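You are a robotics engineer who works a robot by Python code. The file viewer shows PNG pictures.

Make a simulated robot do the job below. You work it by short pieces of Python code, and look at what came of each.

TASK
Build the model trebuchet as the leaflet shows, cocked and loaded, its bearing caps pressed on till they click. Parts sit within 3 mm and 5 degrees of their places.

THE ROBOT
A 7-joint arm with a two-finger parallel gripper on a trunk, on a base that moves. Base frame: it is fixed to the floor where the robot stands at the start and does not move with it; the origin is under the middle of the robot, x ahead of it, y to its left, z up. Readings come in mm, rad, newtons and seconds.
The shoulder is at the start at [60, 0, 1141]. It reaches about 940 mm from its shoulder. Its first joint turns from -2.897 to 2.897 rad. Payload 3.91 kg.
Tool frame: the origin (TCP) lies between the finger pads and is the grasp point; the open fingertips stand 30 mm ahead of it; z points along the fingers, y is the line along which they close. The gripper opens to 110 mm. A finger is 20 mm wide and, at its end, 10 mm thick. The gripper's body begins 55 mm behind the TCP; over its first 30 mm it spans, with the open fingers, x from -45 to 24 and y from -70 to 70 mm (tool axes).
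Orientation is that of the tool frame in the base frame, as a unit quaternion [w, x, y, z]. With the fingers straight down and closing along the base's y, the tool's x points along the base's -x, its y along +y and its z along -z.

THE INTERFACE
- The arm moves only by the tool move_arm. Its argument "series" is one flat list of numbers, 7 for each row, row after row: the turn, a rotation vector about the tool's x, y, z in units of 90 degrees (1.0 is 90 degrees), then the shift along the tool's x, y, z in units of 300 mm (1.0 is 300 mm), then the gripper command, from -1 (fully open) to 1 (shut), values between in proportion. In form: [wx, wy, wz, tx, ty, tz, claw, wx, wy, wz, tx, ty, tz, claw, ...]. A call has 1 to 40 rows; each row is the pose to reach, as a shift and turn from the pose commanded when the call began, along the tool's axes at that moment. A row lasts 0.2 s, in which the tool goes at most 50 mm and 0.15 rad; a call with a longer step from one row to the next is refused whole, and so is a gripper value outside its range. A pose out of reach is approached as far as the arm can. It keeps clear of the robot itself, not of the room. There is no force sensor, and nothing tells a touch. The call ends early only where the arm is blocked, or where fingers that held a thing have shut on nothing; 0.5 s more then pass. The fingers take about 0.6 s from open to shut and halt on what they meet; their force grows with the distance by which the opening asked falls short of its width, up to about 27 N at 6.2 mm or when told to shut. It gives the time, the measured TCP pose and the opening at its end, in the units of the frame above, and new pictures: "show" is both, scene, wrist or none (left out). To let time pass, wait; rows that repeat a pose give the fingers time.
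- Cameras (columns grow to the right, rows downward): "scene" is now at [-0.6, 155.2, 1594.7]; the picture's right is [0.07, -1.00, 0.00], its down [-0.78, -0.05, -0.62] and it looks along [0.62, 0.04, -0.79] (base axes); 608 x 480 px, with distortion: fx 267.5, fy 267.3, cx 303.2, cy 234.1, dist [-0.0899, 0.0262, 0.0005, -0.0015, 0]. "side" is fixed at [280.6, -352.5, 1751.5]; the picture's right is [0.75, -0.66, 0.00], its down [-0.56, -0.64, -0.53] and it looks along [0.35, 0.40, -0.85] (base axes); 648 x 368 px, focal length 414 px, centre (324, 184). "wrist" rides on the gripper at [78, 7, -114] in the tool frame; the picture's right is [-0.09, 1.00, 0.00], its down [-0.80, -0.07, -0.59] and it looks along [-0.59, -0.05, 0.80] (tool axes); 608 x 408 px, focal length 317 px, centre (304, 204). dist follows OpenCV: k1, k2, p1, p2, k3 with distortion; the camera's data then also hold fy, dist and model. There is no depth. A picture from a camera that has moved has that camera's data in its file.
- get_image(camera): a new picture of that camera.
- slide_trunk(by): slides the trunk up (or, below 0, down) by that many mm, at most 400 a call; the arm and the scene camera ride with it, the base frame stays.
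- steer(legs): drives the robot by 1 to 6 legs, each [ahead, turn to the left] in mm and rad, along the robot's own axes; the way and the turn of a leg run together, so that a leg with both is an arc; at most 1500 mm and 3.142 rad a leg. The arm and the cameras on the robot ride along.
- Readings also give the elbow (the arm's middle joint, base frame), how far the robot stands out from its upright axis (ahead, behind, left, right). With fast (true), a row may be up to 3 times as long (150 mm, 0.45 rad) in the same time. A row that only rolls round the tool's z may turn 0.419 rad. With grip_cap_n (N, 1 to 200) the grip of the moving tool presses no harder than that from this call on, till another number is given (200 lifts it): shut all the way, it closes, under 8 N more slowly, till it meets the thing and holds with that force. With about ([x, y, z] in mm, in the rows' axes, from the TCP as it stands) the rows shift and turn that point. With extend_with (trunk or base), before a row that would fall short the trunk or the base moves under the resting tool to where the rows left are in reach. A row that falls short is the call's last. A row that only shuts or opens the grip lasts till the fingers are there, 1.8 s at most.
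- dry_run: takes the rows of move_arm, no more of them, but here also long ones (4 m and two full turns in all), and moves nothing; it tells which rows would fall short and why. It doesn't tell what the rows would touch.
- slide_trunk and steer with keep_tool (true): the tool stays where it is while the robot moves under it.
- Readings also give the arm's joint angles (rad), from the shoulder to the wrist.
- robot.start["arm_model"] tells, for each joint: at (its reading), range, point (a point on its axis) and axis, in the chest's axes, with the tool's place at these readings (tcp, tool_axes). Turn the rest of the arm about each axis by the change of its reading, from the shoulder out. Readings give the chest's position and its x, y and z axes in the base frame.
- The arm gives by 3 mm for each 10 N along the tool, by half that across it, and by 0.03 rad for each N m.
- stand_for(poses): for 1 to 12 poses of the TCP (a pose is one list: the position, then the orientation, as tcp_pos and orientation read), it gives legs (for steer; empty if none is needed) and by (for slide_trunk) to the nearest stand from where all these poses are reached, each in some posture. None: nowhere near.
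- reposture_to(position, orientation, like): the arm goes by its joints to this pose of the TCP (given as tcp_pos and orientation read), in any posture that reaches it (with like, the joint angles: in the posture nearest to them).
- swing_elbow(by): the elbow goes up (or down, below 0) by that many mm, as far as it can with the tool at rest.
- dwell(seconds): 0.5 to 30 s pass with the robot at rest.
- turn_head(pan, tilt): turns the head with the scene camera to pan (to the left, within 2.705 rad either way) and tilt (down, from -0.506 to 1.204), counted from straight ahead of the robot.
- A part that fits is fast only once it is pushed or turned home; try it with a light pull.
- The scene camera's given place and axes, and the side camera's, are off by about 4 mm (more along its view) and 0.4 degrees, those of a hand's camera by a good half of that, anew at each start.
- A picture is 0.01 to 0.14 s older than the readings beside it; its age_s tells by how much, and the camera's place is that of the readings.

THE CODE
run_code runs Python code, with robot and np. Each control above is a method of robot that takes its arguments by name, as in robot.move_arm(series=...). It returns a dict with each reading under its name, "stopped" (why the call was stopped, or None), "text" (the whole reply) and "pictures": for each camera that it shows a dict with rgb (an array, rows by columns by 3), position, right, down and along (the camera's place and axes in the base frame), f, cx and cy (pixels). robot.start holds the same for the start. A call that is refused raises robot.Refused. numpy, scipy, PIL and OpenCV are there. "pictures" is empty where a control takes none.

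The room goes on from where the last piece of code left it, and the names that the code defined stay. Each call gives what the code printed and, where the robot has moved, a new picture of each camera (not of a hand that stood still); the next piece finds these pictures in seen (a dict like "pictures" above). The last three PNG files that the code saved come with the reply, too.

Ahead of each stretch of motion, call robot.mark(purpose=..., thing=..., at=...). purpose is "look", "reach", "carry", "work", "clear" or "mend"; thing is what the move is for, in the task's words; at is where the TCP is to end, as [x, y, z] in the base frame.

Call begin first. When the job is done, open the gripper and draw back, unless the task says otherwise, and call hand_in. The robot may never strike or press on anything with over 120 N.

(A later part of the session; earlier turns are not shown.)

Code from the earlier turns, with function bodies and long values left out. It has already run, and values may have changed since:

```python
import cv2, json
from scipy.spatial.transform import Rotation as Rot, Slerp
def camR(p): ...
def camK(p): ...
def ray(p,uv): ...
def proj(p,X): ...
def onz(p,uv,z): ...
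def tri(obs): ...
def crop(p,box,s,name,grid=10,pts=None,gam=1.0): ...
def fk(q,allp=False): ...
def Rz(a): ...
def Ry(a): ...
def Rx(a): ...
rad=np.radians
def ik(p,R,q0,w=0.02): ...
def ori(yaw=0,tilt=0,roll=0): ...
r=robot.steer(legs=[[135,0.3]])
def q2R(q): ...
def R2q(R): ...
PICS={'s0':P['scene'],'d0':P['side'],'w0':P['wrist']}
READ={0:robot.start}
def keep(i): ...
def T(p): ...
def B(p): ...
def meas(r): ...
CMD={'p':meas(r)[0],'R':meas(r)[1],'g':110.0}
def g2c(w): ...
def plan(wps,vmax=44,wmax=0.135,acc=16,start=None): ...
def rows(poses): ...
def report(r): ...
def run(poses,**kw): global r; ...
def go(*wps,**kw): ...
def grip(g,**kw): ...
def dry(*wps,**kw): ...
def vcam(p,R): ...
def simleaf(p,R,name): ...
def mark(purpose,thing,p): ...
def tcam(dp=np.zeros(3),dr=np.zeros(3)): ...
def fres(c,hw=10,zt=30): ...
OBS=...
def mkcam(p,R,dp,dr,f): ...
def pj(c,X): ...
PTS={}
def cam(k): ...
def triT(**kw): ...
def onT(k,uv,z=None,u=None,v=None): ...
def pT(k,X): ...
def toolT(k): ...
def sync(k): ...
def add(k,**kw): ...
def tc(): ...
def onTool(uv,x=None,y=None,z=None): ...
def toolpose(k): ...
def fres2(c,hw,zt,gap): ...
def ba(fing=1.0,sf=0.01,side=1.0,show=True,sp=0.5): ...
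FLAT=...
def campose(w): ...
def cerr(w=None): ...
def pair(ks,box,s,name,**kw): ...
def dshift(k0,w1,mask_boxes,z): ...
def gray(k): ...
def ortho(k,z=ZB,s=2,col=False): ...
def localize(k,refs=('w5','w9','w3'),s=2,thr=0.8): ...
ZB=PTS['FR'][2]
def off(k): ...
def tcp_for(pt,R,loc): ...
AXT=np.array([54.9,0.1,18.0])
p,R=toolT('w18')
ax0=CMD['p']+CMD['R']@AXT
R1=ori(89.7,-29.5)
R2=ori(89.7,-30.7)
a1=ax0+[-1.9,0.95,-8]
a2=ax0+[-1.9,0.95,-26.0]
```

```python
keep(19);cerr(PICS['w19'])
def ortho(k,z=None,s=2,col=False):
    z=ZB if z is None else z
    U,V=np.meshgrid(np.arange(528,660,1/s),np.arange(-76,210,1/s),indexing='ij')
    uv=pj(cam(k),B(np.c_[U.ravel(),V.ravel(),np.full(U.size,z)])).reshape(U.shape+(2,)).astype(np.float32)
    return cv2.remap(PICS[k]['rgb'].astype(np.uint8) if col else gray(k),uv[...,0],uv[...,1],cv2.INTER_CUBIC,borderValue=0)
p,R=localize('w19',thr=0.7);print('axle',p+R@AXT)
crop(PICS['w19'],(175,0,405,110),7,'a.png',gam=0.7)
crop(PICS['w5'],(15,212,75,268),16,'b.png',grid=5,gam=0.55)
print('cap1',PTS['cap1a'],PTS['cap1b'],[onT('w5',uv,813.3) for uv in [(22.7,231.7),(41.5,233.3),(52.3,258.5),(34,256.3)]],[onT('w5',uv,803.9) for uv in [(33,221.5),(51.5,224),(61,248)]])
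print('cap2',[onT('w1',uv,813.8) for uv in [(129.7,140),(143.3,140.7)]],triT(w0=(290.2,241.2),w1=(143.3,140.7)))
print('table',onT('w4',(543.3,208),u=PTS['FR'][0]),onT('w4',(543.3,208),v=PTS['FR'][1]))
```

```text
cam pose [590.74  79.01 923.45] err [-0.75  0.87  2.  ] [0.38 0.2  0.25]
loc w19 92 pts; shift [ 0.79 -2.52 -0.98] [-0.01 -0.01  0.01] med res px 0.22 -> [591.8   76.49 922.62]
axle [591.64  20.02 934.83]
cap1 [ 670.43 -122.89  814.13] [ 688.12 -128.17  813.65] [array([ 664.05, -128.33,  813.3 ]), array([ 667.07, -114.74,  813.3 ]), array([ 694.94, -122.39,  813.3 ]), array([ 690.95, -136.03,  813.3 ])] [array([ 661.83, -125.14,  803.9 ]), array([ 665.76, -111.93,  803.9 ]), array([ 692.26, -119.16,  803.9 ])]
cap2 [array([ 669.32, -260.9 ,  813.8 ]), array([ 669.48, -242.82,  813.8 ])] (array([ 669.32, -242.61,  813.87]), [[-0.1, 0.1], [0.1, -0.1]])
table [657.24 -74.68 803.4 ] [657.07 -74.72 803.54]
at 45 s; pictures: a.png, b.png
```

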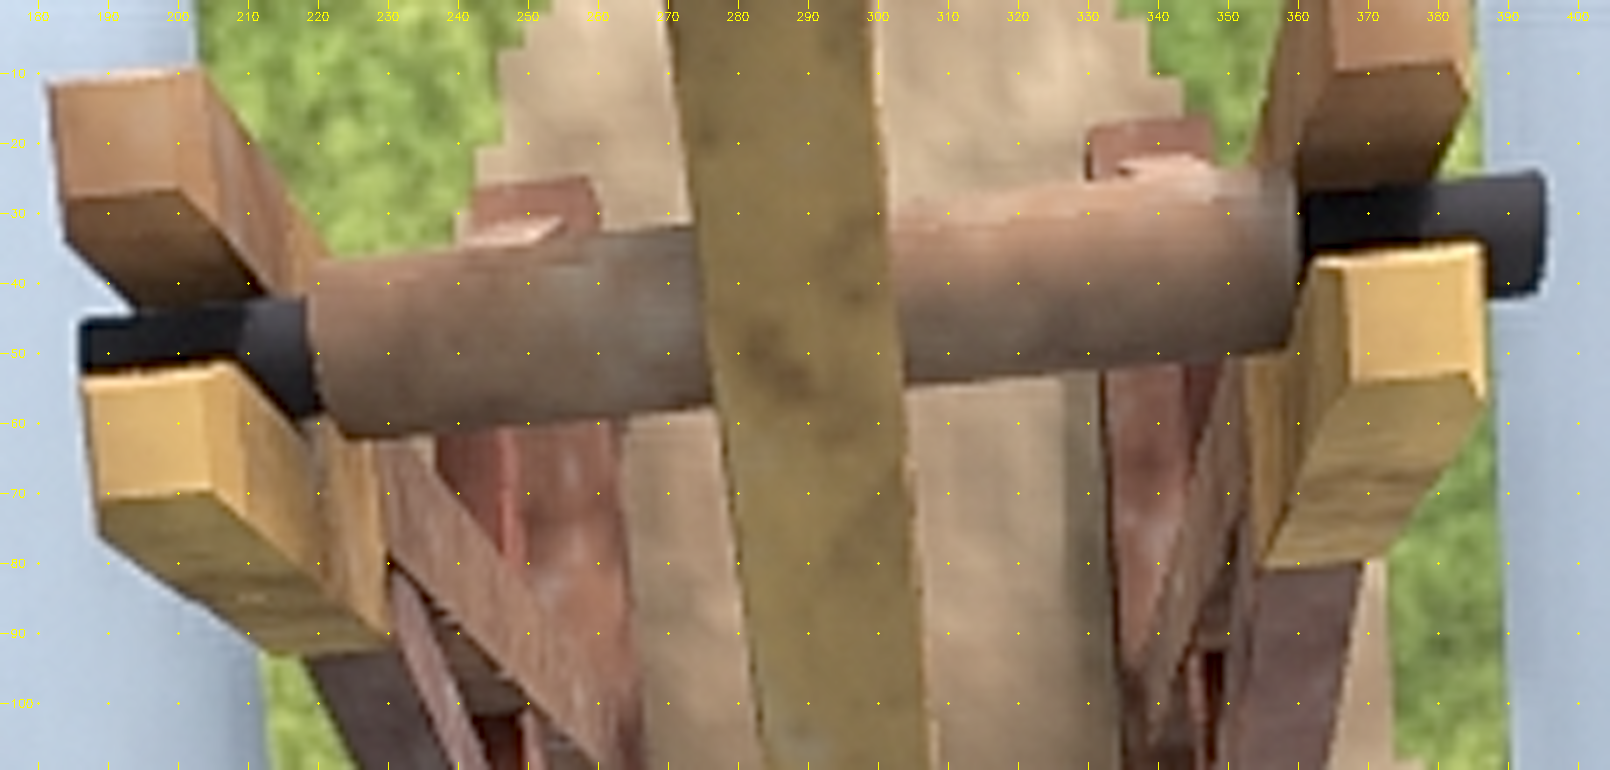

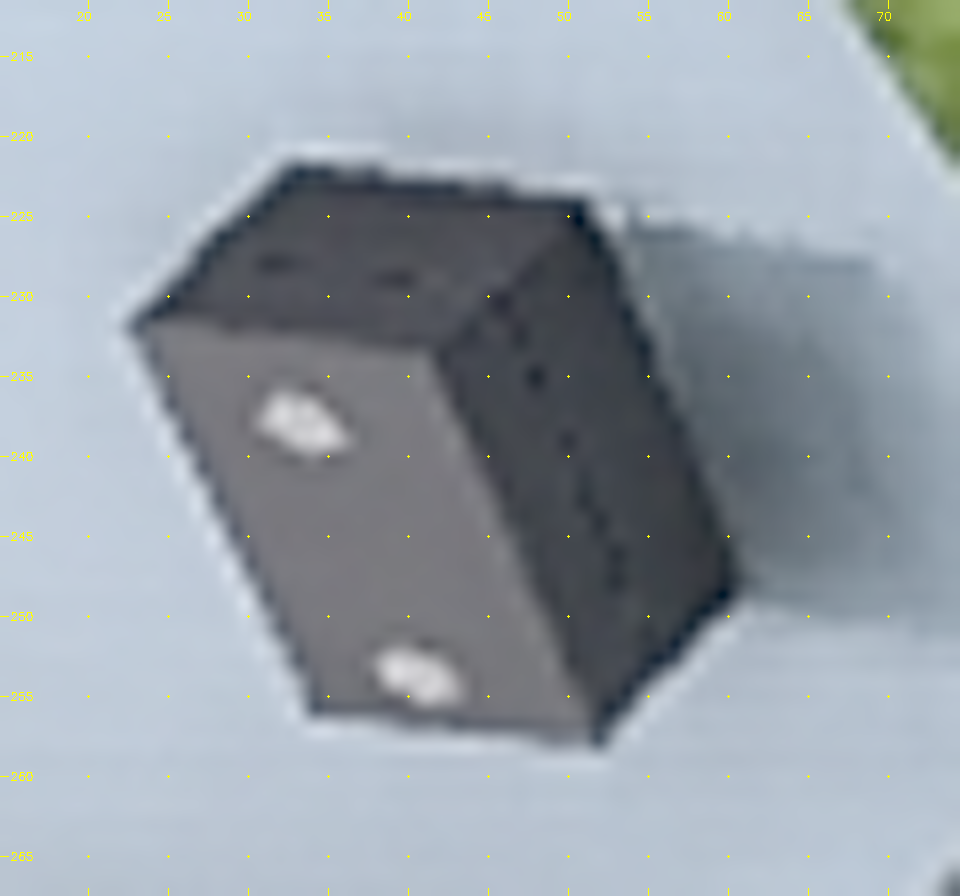

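```python
def heads(k,far,near,z=946):
    for n,l in (('far',far),('near',near)):
        if l: X=np.array([onT(k,uv,z) for uv in l]);print(n,X[:,:2].round(2).tolist(),'mean',X.mean(0))
heads('w19',[(187,55.8),(203.7,54.3),(188.5,70.8),(205,69.5)],[(367,38),(384.3,36.3),(367.5,53.8),(384.6,52.3)])
go(dict(p=CMD['p']+[1.2,0,-0.3],v=5))
mark('clear','the throwing arm',CMD['p']+[0,25,45])
grip(22)
mark('reach','the first bearing cap',(678,-124,836))
p0=CMD['p'].copy()
go(dict(p=p0+[0,12,25],v=22),dict(p=p0+[0,45,115],r=(50,70)),dict(p=(655,-105,1030),R=ori(15),r=(50,60)),dict(p=(677,-124,875),R=ori(-16),g=34))
```

```text
far [[627.09, 24.82], [621.12, 24.89], [627.17, 29.9], [621.25, 30.01]] mean [624.16  27.41 946.  ]
near [[564.32, 25.03], [558.48, 25.05], [564.46, 30.19], [558.66, 30.26]] mean [561.48  27.63 946.  ]
t 45.5 stop None | p [592.94  78.63 922.8 ] err [0.25 0.48 1.65] rot err deg [0.19 0.06 0.15] | w 8.8 q [-0.62  0.74 -0.42  2.07 -0.35  0.63 -0.85] chest z 1141.0
t 46.1 stop None | p [592.81  78.44 922.5 ] err [0.12 0.3  1.35] rot err deg [-0.15  0.07  0.07] | w 22.1 q [-0.62  0.74 -0.42  2.07 -0.35  0.63 -0.84] chest z 1141.0
t 50.7 stop None | p [ 677.15 -123.86  876.4 ] err [0.15 0.14 1.4 ] rot err deg [-0.15  0.38  0.18] | w 35.1 q [ 0.06  0.88 -0.46  1.83  0.65  0.59 -0.52] chest z 1140.8
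at 51 s; pictures: scene, wrist, side
```

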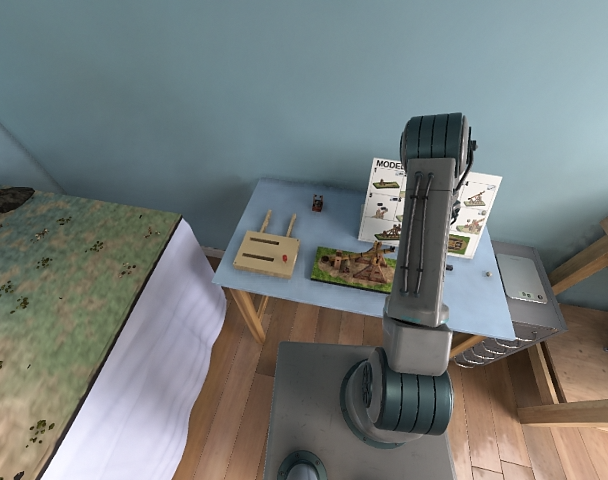

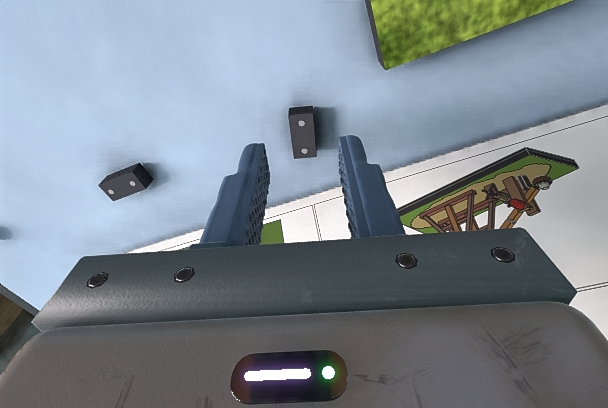

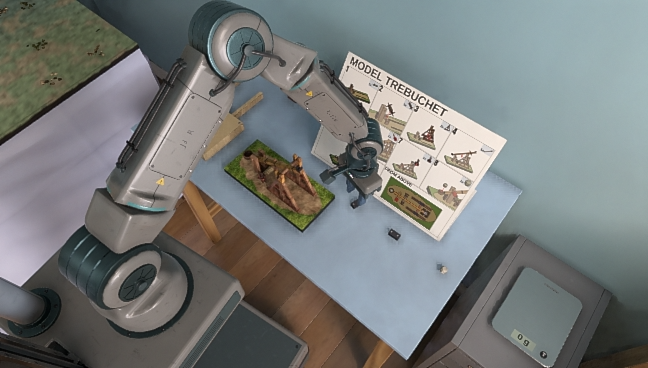

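```python
keep(20);cerr(PICS['w20'])
crop(PICS['w20'],(275,45,405,170),9,'a.png',gam=0.6,grid=5)
crop(PICS['w20'],(90,150,165,210),14,'b.png',gam=0.6,grid=5)
crop(PICS['d20'],(225,130,325,220),10,'c.png',gam=0.7)
```

```text
cam pose [ 676.7  -124.82  876.77] err [-0.3  -0.82  1.77] [-0.06  0.28  0.28]
at 51 s; pictures: a.png, b.png, c.png
```

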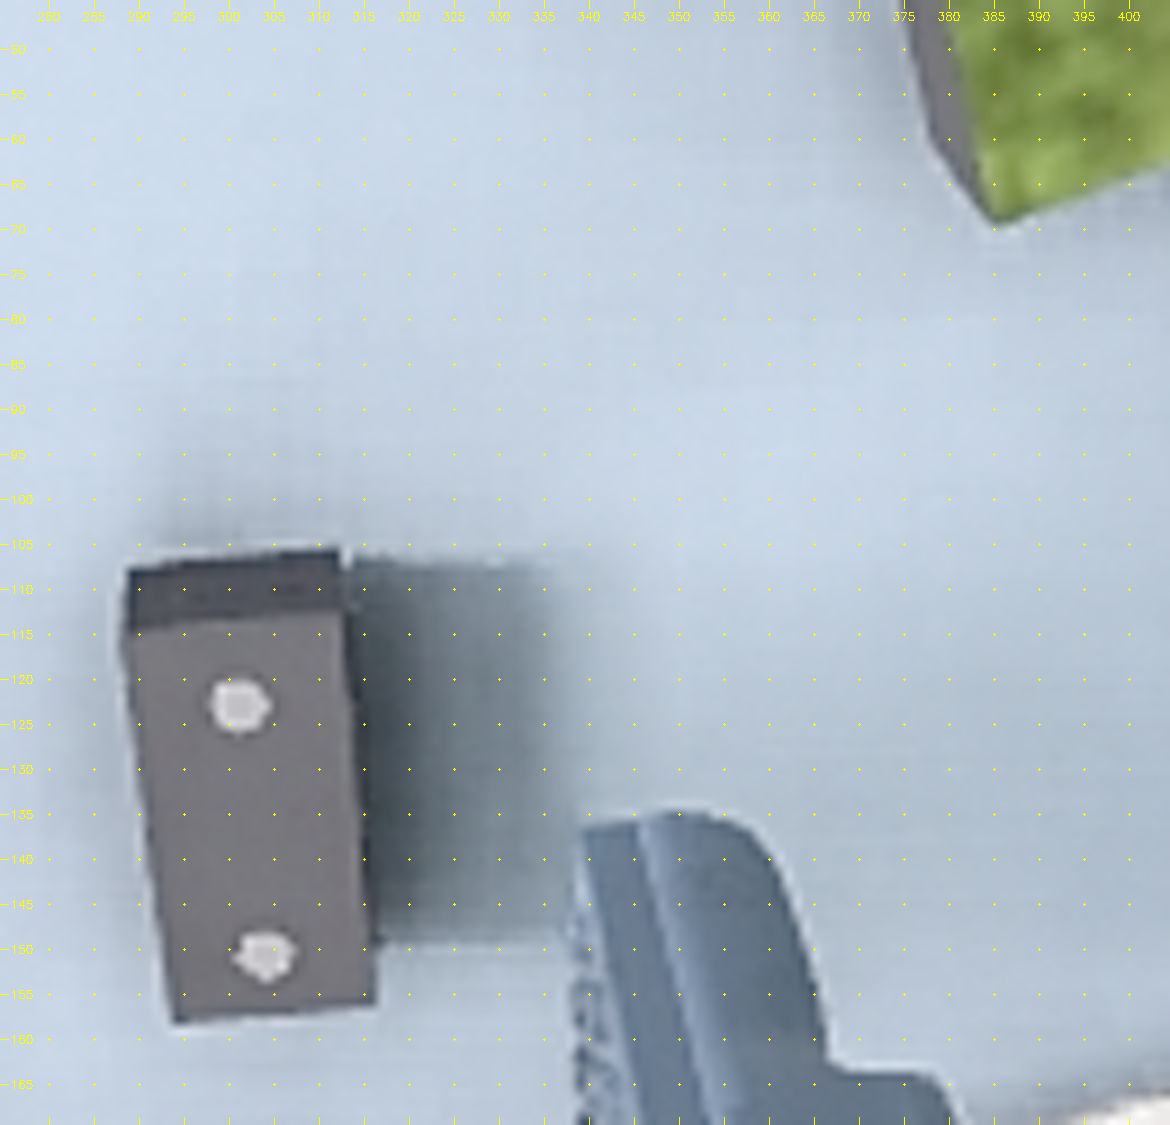

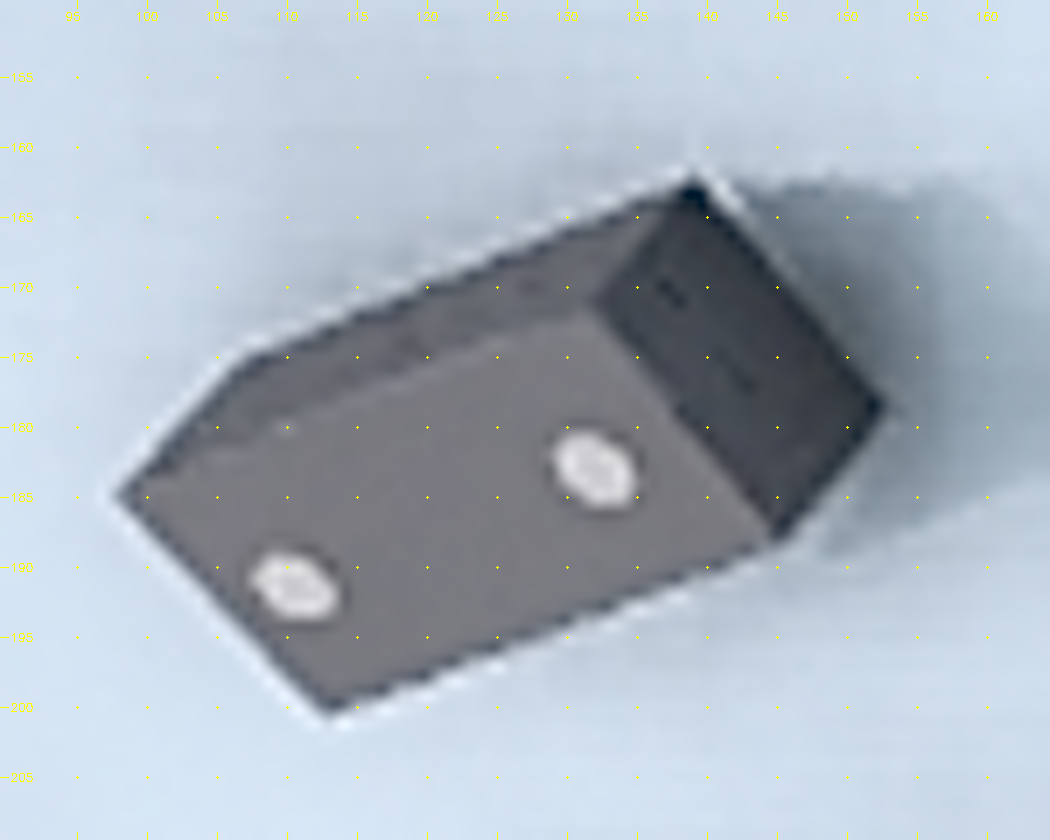

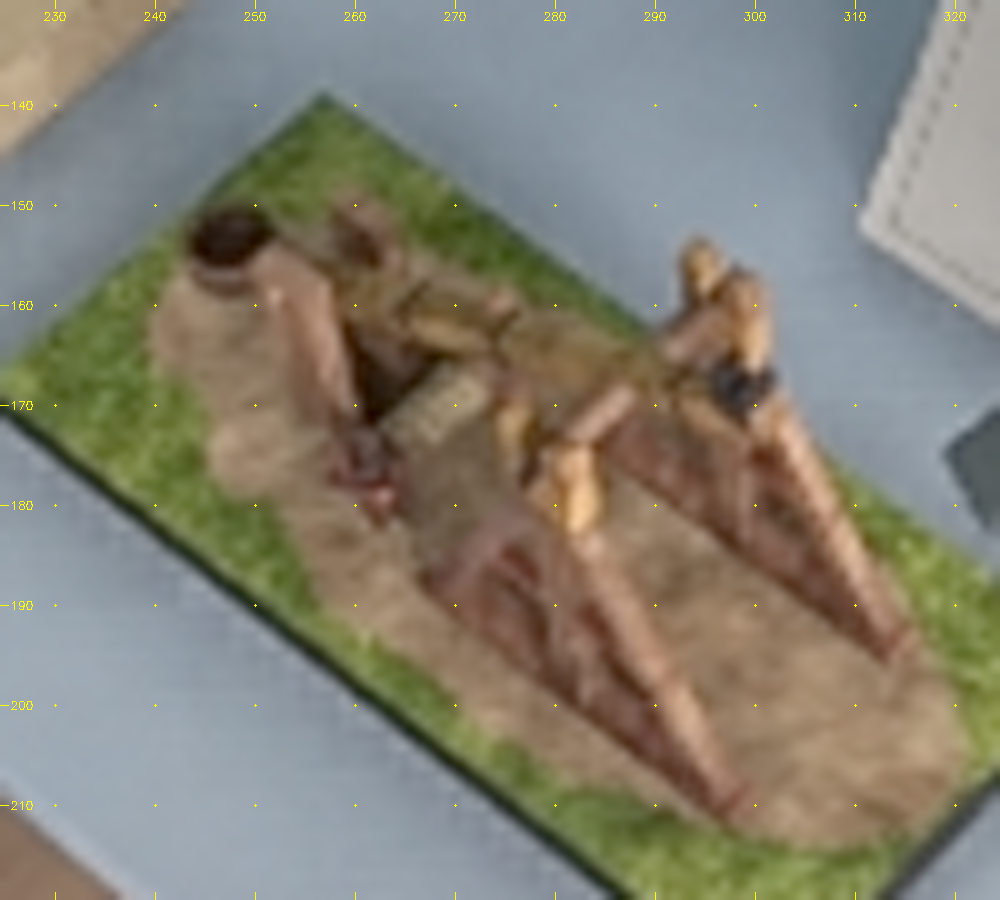

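```python
add('w20',FR=(385.3,70),FRb=(377.5,60),cap1a=(301.2,122.9),cap1b=(303.9,150.8),cap2a=(132,183),cap2b=(110.5,191.4),c1a=(288,114.7),c1b=(312.7,112.2),c1c=(316.5,156.3),c1d=(293.7,158.5),c1e=(288.5,107.5),c1f=(312.4,105.1))
add('w5',c1a=(22.5,231.8),c1b=(41.6,233.3),c1c=(52.2,258.5),c1d=(33.8,256.3),c1e=(32.7,221.3),c1f=(51.2,223.8))
add('w4',FRb=(543.3,208));add('w3',FRb=(499.5,171))
add('w1',cap2a=(143.3,140.7),cap2b=(129.7,140));add('w0',cap2a=(290.2,241.2))
FLAT+= [['c1a','c1b','c1c','c1d'],['c1e','c1f','FRb'],['cap1a','cap1b','cap2a','cap2b']]
import time;t0=time.time()
ba(show=False);ZB=PTS['FR'][2];print(time.time()-t0)
print({k:PTS[k] for k in ['FR','FRb','cap1a','cap1b','cap2a','cap2b','c1a','c1b','c1c','c1d','c1e','c1f']},toolT('w20')[0],off('w20'))
zt=PTS['c1a'][2];zb=PTS['FRb'][2]
X=np.array([onT('w20',OBS[k]['w20'],zt) for k in ['c1a','c1b','c1c','c1d']]);print(X,X.mean(0),np.degrees(np.arctan2(*(X[2]+X[3]-X[0]-X[1])[[1,0]])))
X=np.array([onT('w20',uv,zt) for uv in [(97.3,185),(131.5,170.8),(145.3,188.5),(113,201)]]);print(X,X.mean(0),np.degrees(np.arctan2(*(X[1]+X[2]-X[0]-X[3])[[1,0]])),[onT('w20',uv,zb) for uv in [(106.5,175),(139.2,161.5),(153,178.6)]])
```

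```text
cost 73.5 dp [-0.27  1.13 -0.14] dr [-0.09 -0.3   0.14] df,hw,zt,gap [-0.   -0.25 -0.02  1.32]
3.4020345211029053
{'FR': array([657.05, -74.27, 822.37]), 'FRb': array([657.72, -73.66, 802.14]), 'cap1a': array([ 671.04, -123.4 ,  814.23]), 'cap1b': array([ 688.49, -128.6 ,  814.16]), 'cap2a': array([ 669.9 , -242.77,  814.19]), 'cap2b': array([ 670.18, -260.77,  814.18]), 'c1a': array([ 664.4 , -129.22,  813.39]), 'c1b': array([ 667.89, -115.53,  813.37]), 'c1c': array([ 695.32, -123.01,  813.42]), 'c1d': array([ 691.57, -136.88,  813.41]), 'c1e': array([ 664.1 , -129.17,  801.87]), 'c1f': array([ 667.86, -115.35,  801.92])} [ 677.02 -124.99  875.36] [ 0.02 -0.99  0.36]
[[ 664.28 -129.28  813.39]
 [ 667.97 -115.55  813.39]
 [ 695.26 -123.    813.39]
 [ 691.6  -136.85  813.39]] [ 679.78 -126.17  813.39] -15.378297808052638
[[ 663.3  -266.09  813.39]
 [ 662.53 -237.68  813.39]
 [ 677.01 -238.06  813.39]
 [ 677.6  -265.42  813.39]] [ 670.11 -251.81  813.39] 91.39861470230096 [array([ 662.74, -265.02,  802.14]), array([ 662.14, -237.08,  802.14]), array([ 676.66, -236.81,  802.14])]
at 51 s; pictures: none, as the robot has not moved
```

```python
o=off('w20')
Rg=Ry(rad(-0.3))@ori(-15.65)
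go(dict(p=np.array([679.8,-126.2,852])-o,R=Rg,r=8,v=20),dict(p=np.array([679.8,-126.2,835.4])-o,v=12))
grip(0)
```

```text
t 52.0 stop None | p [ 678.61 -125.6   836.5 ] err [-1.17 -0.39  1.46] rot err deg [ 0.2   0.14 -0.17] | w 35.1 q [ 0.11  0.96 -0.4   1.81  0.69  0.52 -0.55] chest z 1140.8
t 52.5 stop None | p [ 678.72 -125.52  836.  ] err [-1.06 -0.31  0.96] rot err deg [ 0.2   0.14 -0.05] | w 13.8 q [ 0.11  0.96 -0.39  1.81  0.69  0.52 -0.55] chest z 1140.8
at 53 s; pictures: scene, wrist, side
```

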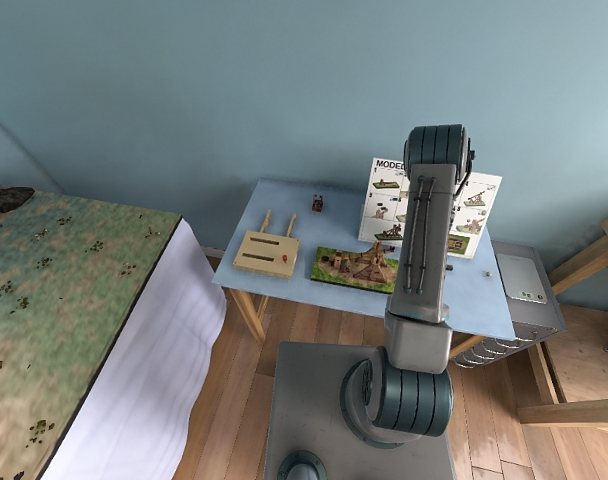

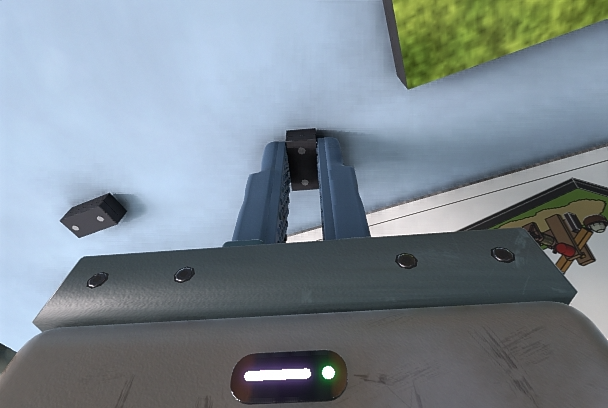

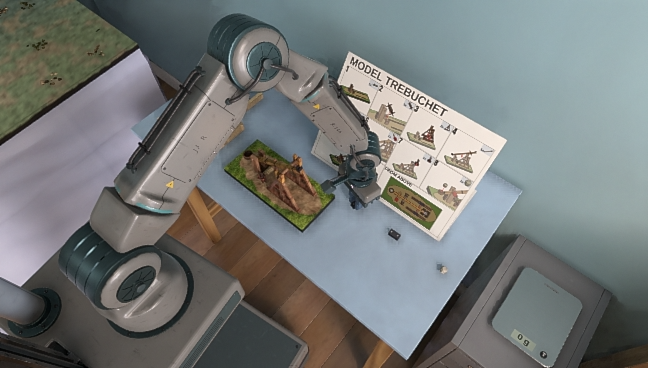

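```python
keep(21);cerr(PICS['w21'])
mark('carry','the first bearing cap',(624.2,20.6,973))
p0=CMD['p'].copy()
go(dict(p=p0+[0,0,25],v=25,r=10),dict(p=(660,-105,1010),R=ori(45),r=(50,50)),dict(p=(623.6,21,1020),R=ori(89.7),r=(30,12)),dict(p=(623.6,21,992),v=18))
```

```text
cam pose [ 678.63 -126.3   836.18] err [-1.15 -1.09  1.13] [-0.05  0.1  -0.09]
t 56.5 stop None | p [624.68  21.66 992.5 ] err [1.08 0.66 0.5 ] rot err deg [-0.06  0.25  0.03] | w 13.8 q [-0.02  0.46 -0.15  2.08  0.12  0.61 -1.64] chest z 1140.8
at 57 s; pictures: scene, wrist, side
```

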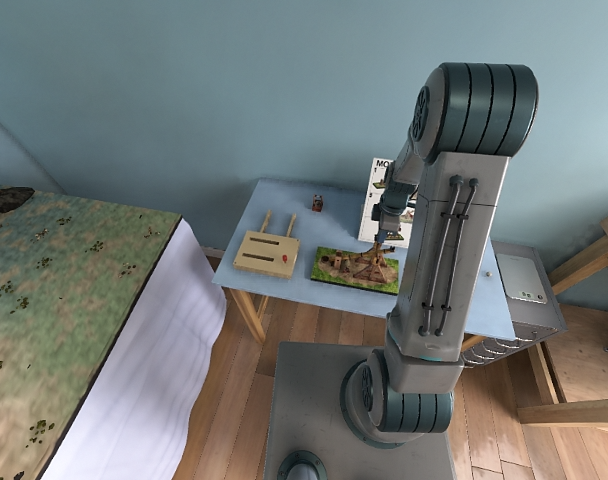

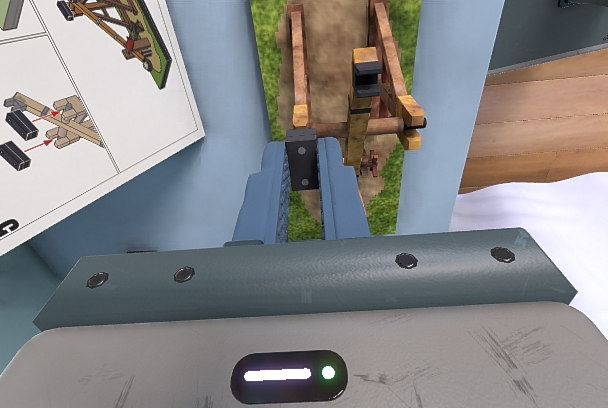

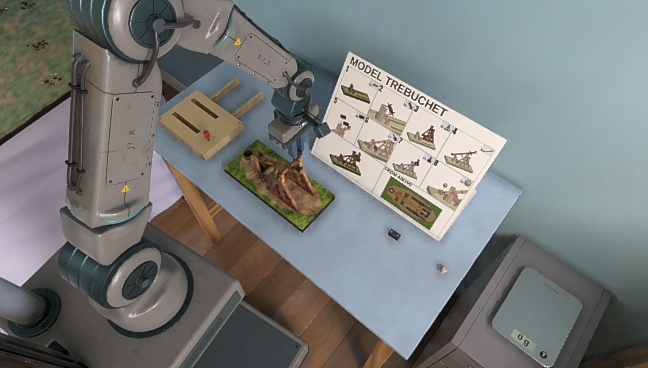

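```python
keep(22);cerr(PICS['w22']);p,R=localize('w22',thr=0.7)
crop(PICS['w22'],(265,90,345,200),11,'a.png',gam=0.55,grid=5)
crop(PICS['w22'],(335,35,440,185),8,'b.png',gam=0.55,grid=5)
```

```text
cam pose [623.9   22.13 992.14] err [0.3  1.13 0.14] [0.04 0.14 0.11]
loc w22 420 pts; shift [-0.48 -0.99  1.07] [0.   0.07 0.1 ] med res px 0.14 -> [623.58  21.05 993.29]
at 57 s; pictures: a.png, b.png
```

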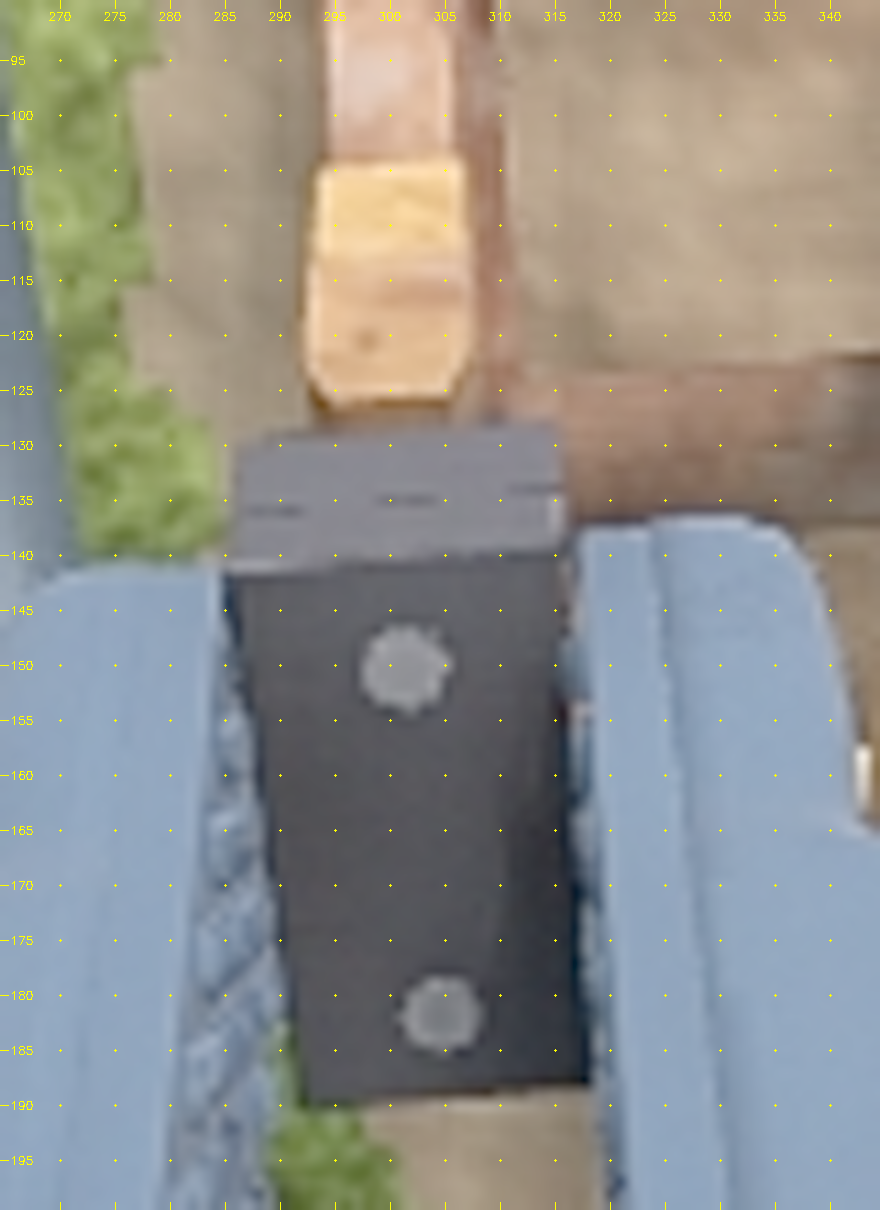

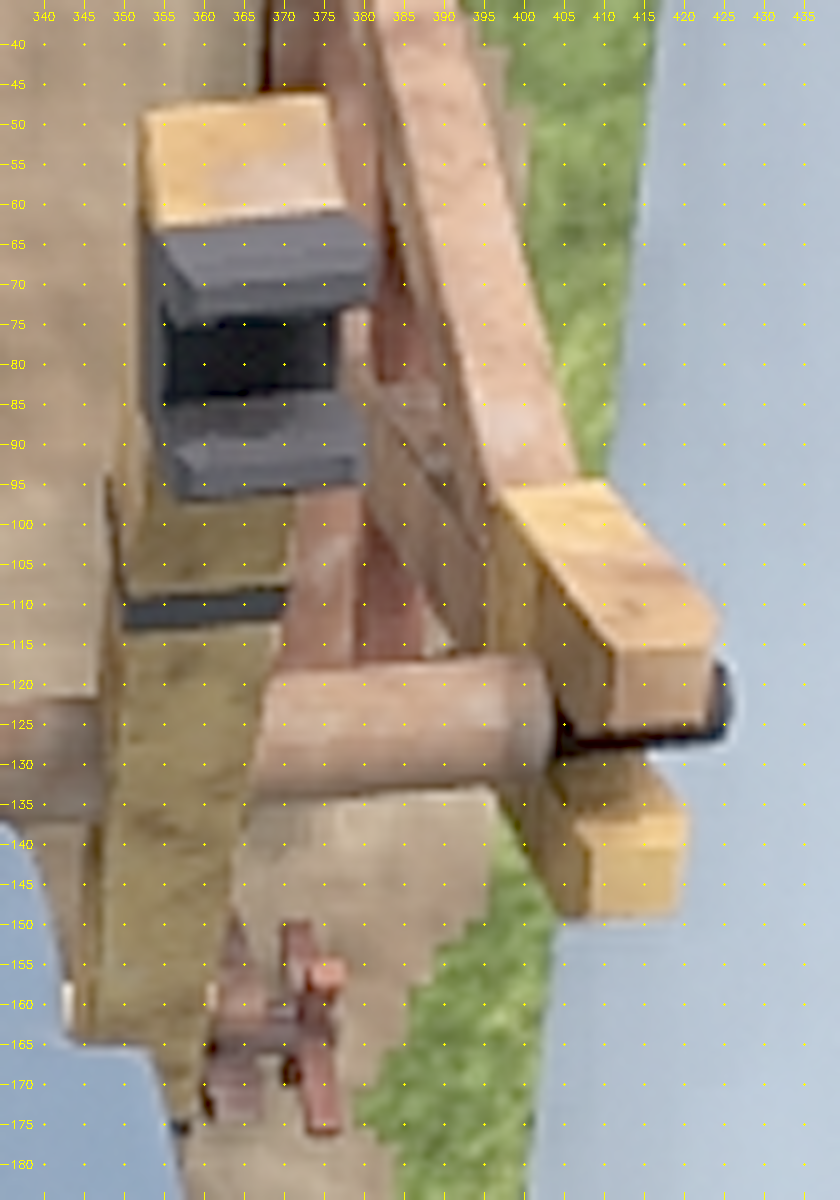

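```python
p,R=toolT('w22');print(np.degrees(Rot.from_matrix(R@ori(90).T).as_rotvec()))
X=np.array([onTool(uv,z=22.5) for uv in [(285.2,141.9),(316,139.2),(318.6,188),(291.9,190.2)]]);print(X,X.mean(0),'bottom edge',[onTool(uv,z=34) for uv in [(286,129.7),(315,127.3)]])
CAPT=X.mean(0);print('cap bottom centre',p+R@(CAPT+[0,0,11.5]))
print('near horn',triT(w22=(408.3,149.5),w18=(364.5,77)),triT(w22=(419,149),w18=(379,76)),triT(w22=(408.3,149.5),w19=(367.5,53.8)))
print('far horn',triT(w22=(294.5,126.5),w19=(182.7,12.5)),triT(w22=(305.3,125.8),w19=(199.8,11)))
for z in (945.3,946,946.7):
    heads('w22',[(294.5,126.5),(305.3,125.8)],[(411.7,115.6),(423,115.2),(408.3,149.5),(419,149)],z)
print(onT('w22',(293.3,104.3),916.8),onT('w22',(306.9,103.5),916.8))
```

```text
[ 0.02  0.24 -0.12]
[[ 12.76  -6.95  22.5 ]
 [ 12.8    7.56  22.5 ]
 [-14.67   7.02  22.5 ]
 [-14.76  -6.93  22.5 ]] [-0.97  0.18 22.5 ] bottom edge [array([13.85, -6.94, 34.  ]), array([13.78,  7.5 , 34.  ])]
cap bottom centre [623.26  22.03 959.29]
near horn (array([564.9 ,  30.91, 946.68]), [[-0.6, 0.1], [0.7, -0.2]]) (array([558.91,  31.1 , 946.8 ]), [[-0.4, 0.1], [0.6, -0.2]]) (array([564.72,  30.59, 947.2 ]), [[0.1, -0.0], [-0.1, 0.0]])
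far horn (array([626.61,  11.  , 947.02]), [[0.3, -0.1], [-0.4, 0.1]]) (array([620.74,  11.14, 947.01]), [[0.4, -0.2], [-0.7, 0.2]])
far [[626.87, 11.78], [621.02, 11.94]] mean [623.94  11.86 945.3 ]
near [[564.39, 11.66], [558.44, 12.01], [564.15, 31.63], [558.13, 31.89]] mean [561.28  21.8  945.3 ]
far [[626.82, 11.49], [621.0, 11.65]] mean [623.91  11.57 946.  ]
near [[564.61, 11.37], [558.69, 11.72], [564.38, 31.25], [558.38, 31.51]] mean [561.52  21.46 946.  ]
far [[626.77, 11.19], [620.98, 11.35]] mean [623.88  11.27 946.7 ]
near [[564.84, 11.07], [558.94, 11.42], [564.6, 30.87], [558.64, 31.13]] mean [561.75  21.12 946.7 ]
[627.87   9.5  916.8 ] [619.59   9.79 916.8 ]
at 57 s; pictures: none, as the robot has not moved
```

```python
pair(['w21','w22'],(275,120,330,200),12,'a.png',gam=0.55,grid=5)
for k,cols,rr in (('w20',(290,297),(102,120)),('w20',(295,300),(152,163)),('w21',(288,297),(124,147)),('w22',(288,297),(124,147)),('w21',(294,300),(185,195)),('w22',(300,310),(185,195))):
    g=gray(k)[rr[0]:rr[1],cols[0]:cols[1]].mean(1);print(k,cols,[(i+rr[0],int(x)) for i,x in enumerate(g)])
crop(PICS['w21'],(50,185,135,245),12,'b.png',gam=0.55,grid=5)
```

```text
w20 (290, 297) [(102, 155), (103, 149), (104, 143), (105, 146), (106, 158), (107, 89), (108, 33), (109, 38), (110, 39), (111, 40), (112, 41), (113, 39), (114, 49), (115, 71), (116, 74), (117, 74), (118, 75), (119, 74)]
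w20 (295, 300) [(152, 67), (153, 68), (154, 69), (155, 69), (156, 69), (157, 64), (158, 100), (159, 184), (160, 173), (161, 170), (162, 169)]
w21 (288, 297) [(124, 155), (125, 149), (126, 143), (127, 150), (128, 144), (129, 155), (130, 48), (131, 25), (132, 34), (133, 35), (134, 37), (135, 39), (136, 36), (137, 42), (138, 41), (139, 42), (140, 46), (141, 66), (142, 50), (143, 49), (144, 51), (145, 51), (146, 46)]
w22 (288, 297) [(124, 115), (125, 108), (126, 88), (127, 79), (128, 80), (129, 72), (130, 83), (131, 83), (132, 84), (133, 85), (134, 85), (135, 85), (136, 74), (137, 84), (138, 83), (139, 84), (140, 81), (141, 77), (142, 43), (143, 43), (144, 44), (145, 44), (146, 44)]
w21 (294, 300) [(185, 45), (186, 48), (187, 51), (188, 51), (189, 46), (190, 76), (191, 179), (192, 159), (193, 159), (194, 157)]
w22 (300, 310) [(185, 34), (186, 30), (187, 31), (188, 29), (189, 30), (190, 93), (191, 99), (192, 94), (193, 96), (194, 93)]
at 57 s; pictures: a.png, b.png
```

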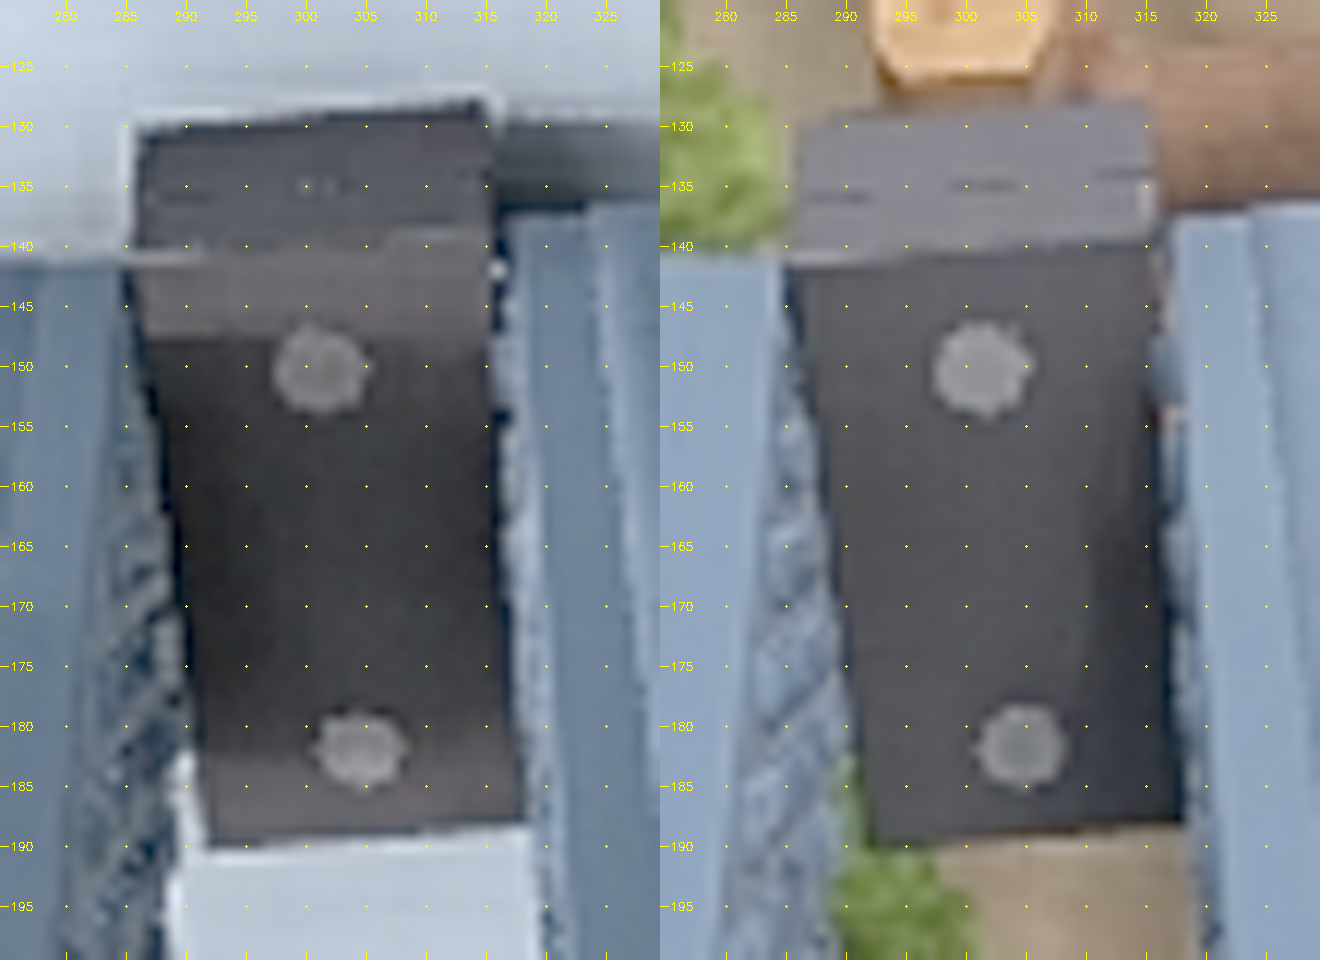

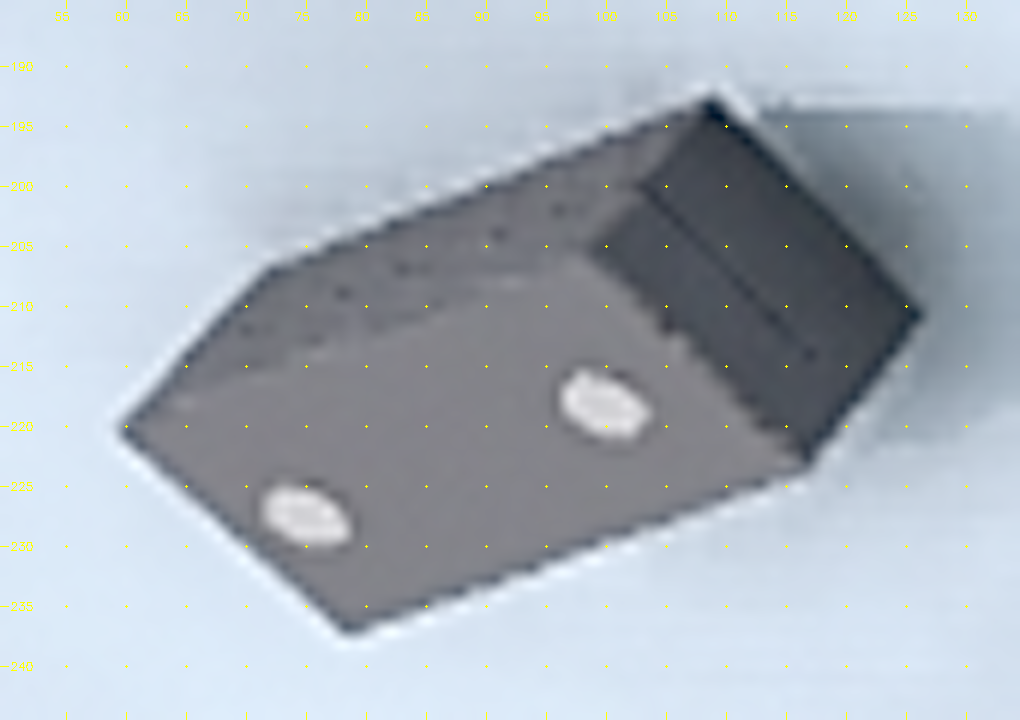

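```python
print([onTool(uv,z=21.7) for uv in [(301.3,150.3),(304.5,181.7)]])
p0=CMD['p'].copy()
go(dict(p=p0+[0.6,-1.0,-7],r=3,v=8),dict(p=(p0[0]+0.6,p0[1]-1.0,972),v=5),show='wrist');cerr()
PICS['w23']=r['pictures']['wrist'];READ[23]=r;localize('w23',thr=0.7)
pair(['w22','w23'],(275,95,335,200),10,'a.png',gam=0.55,grid=5)
```

```text
[array([ 8.12,  0.21, 21.7 ]), array([-9.63,  0.13, 21.7 ])]
t 57.6 stop None | p [624.    19.85 973.9 ] err [-0.2  -0.15  1.9 ] rot err deg [0.   0.   0.03] | w 13.8 q [-0.    0.5  -0.14  2.09  0.12  0.56 -1.65] chest z 1140.9
  cam pose [623.07  20.9  973.67] err [-1.13  0.9   1.67] [0.06 0.09 0.05]
loc w23 449 pts; shift [ 0.58 -1.31  1.03] [0.02 0.   0.09] med res px 0.13 -> [623.83  19.38 974.75]
at 58 s; pictures: scene, wrist, side, a.png
```

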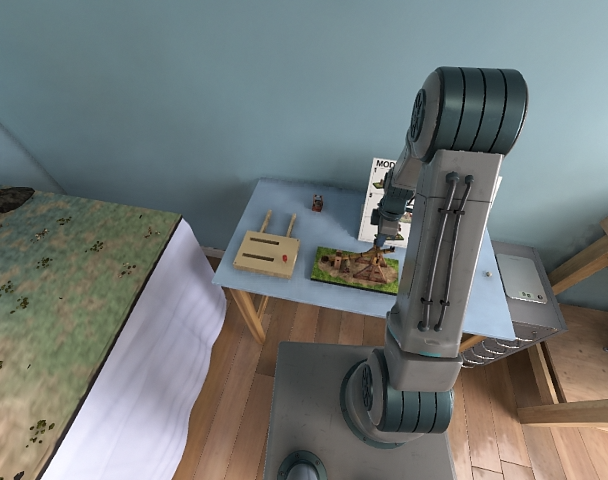

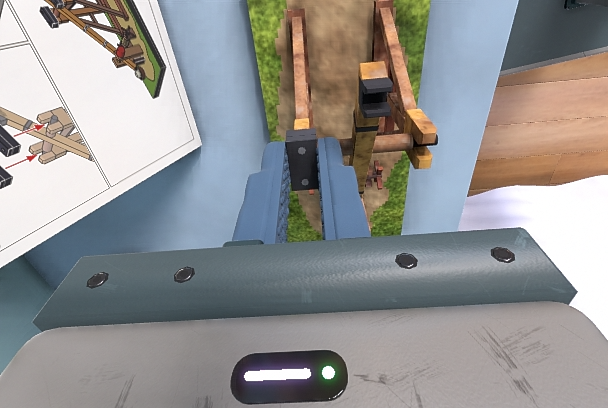

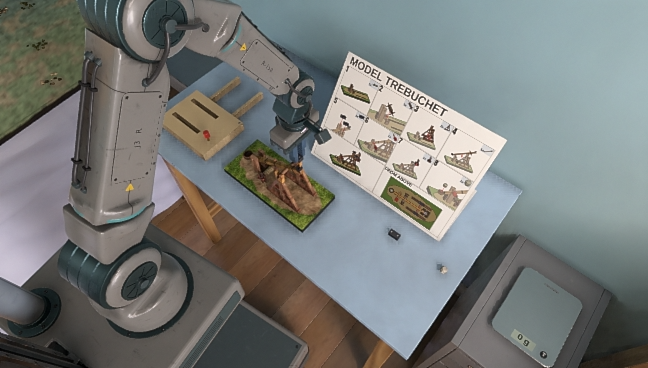

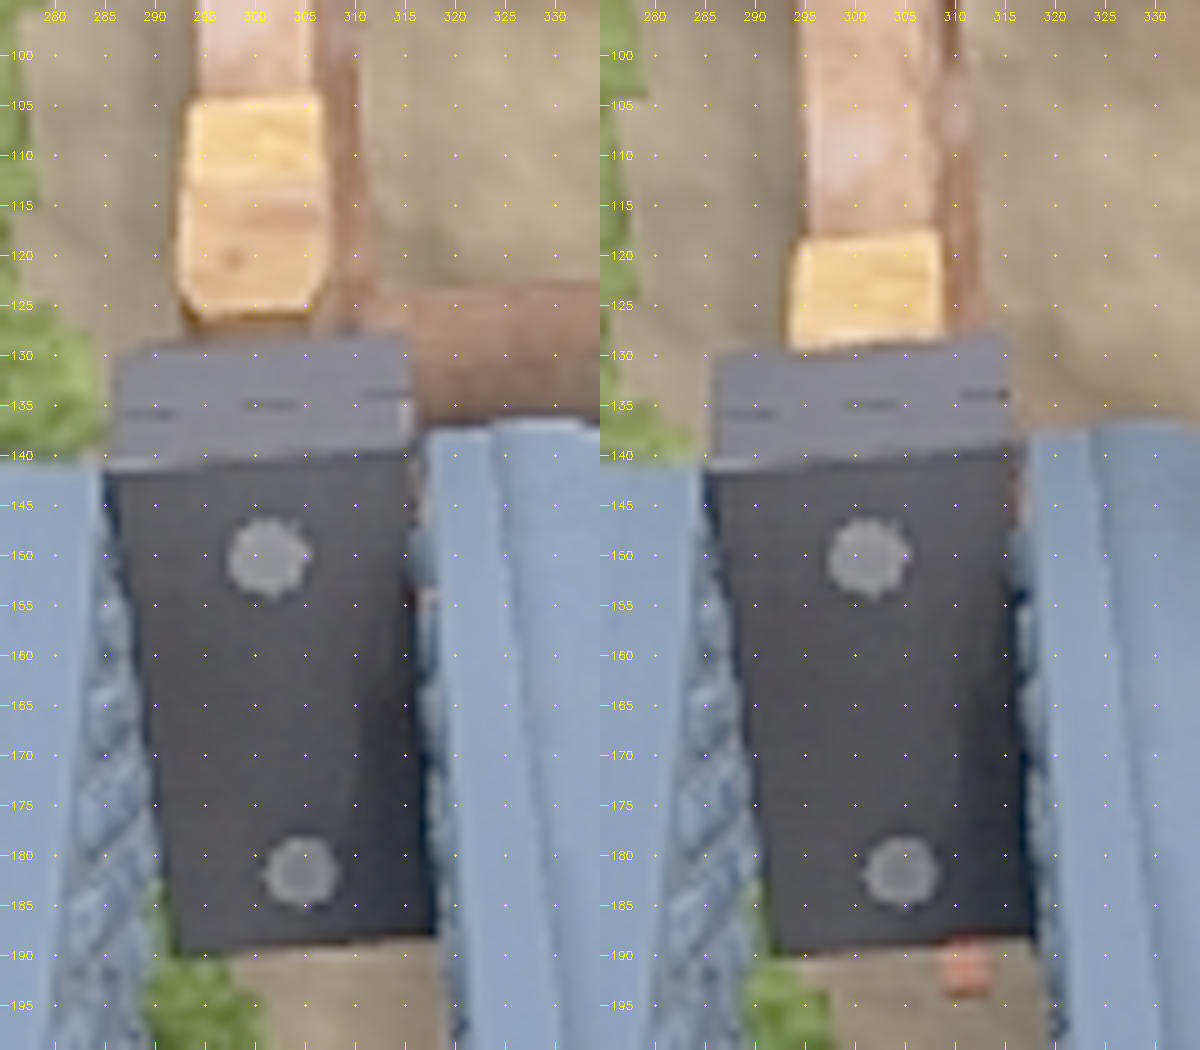

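```python
mark('work','the first bearing cap',(624.2,20,973))
go(dict(p=(CMD['p'][0],CMD['p'][1],963),v=4),show='wrist');cerr()
PICS['w24']=r['pictures']['wrist'];READ[24]=r;localize('w24',thr=0.7)
BX=[(315,0,355,120),(252,0,280,130),(400,0,425,80)]
print(dshift('w23',PICS['w24'],BX,ZB))
pair(['w23','w24'],(275,95,335,200),10,'a.png',gam=0.55,grid=5)
```

```text
t 58.5 stop None | p [625.59  20.31 974.  ] err [ 1.39  0.31 11.  ] rot err deg [ 0.06 -0.25  0.03] | w 13.8 q [ 0.    0.51 -0.13  2.09  0.13  0.56 -1.65] chest z 1141.4
  cam pose [625.1   19.75 974.68] err [ 0.9  -0.25 11.68] [ 0.27 -0.12  0.02]
loc w24 441 pts; shift [-0.59 -0.73 -0.11] [-0.    0.01  0.1 ] med res px 0.15 -> [624.6   19.13 974.44]
(array([ 1.34,  0.16, -0.55]), 150, np.float64(0.07017773106212388))
at 59 s; pictures: scene, wrist, side, a.png
```

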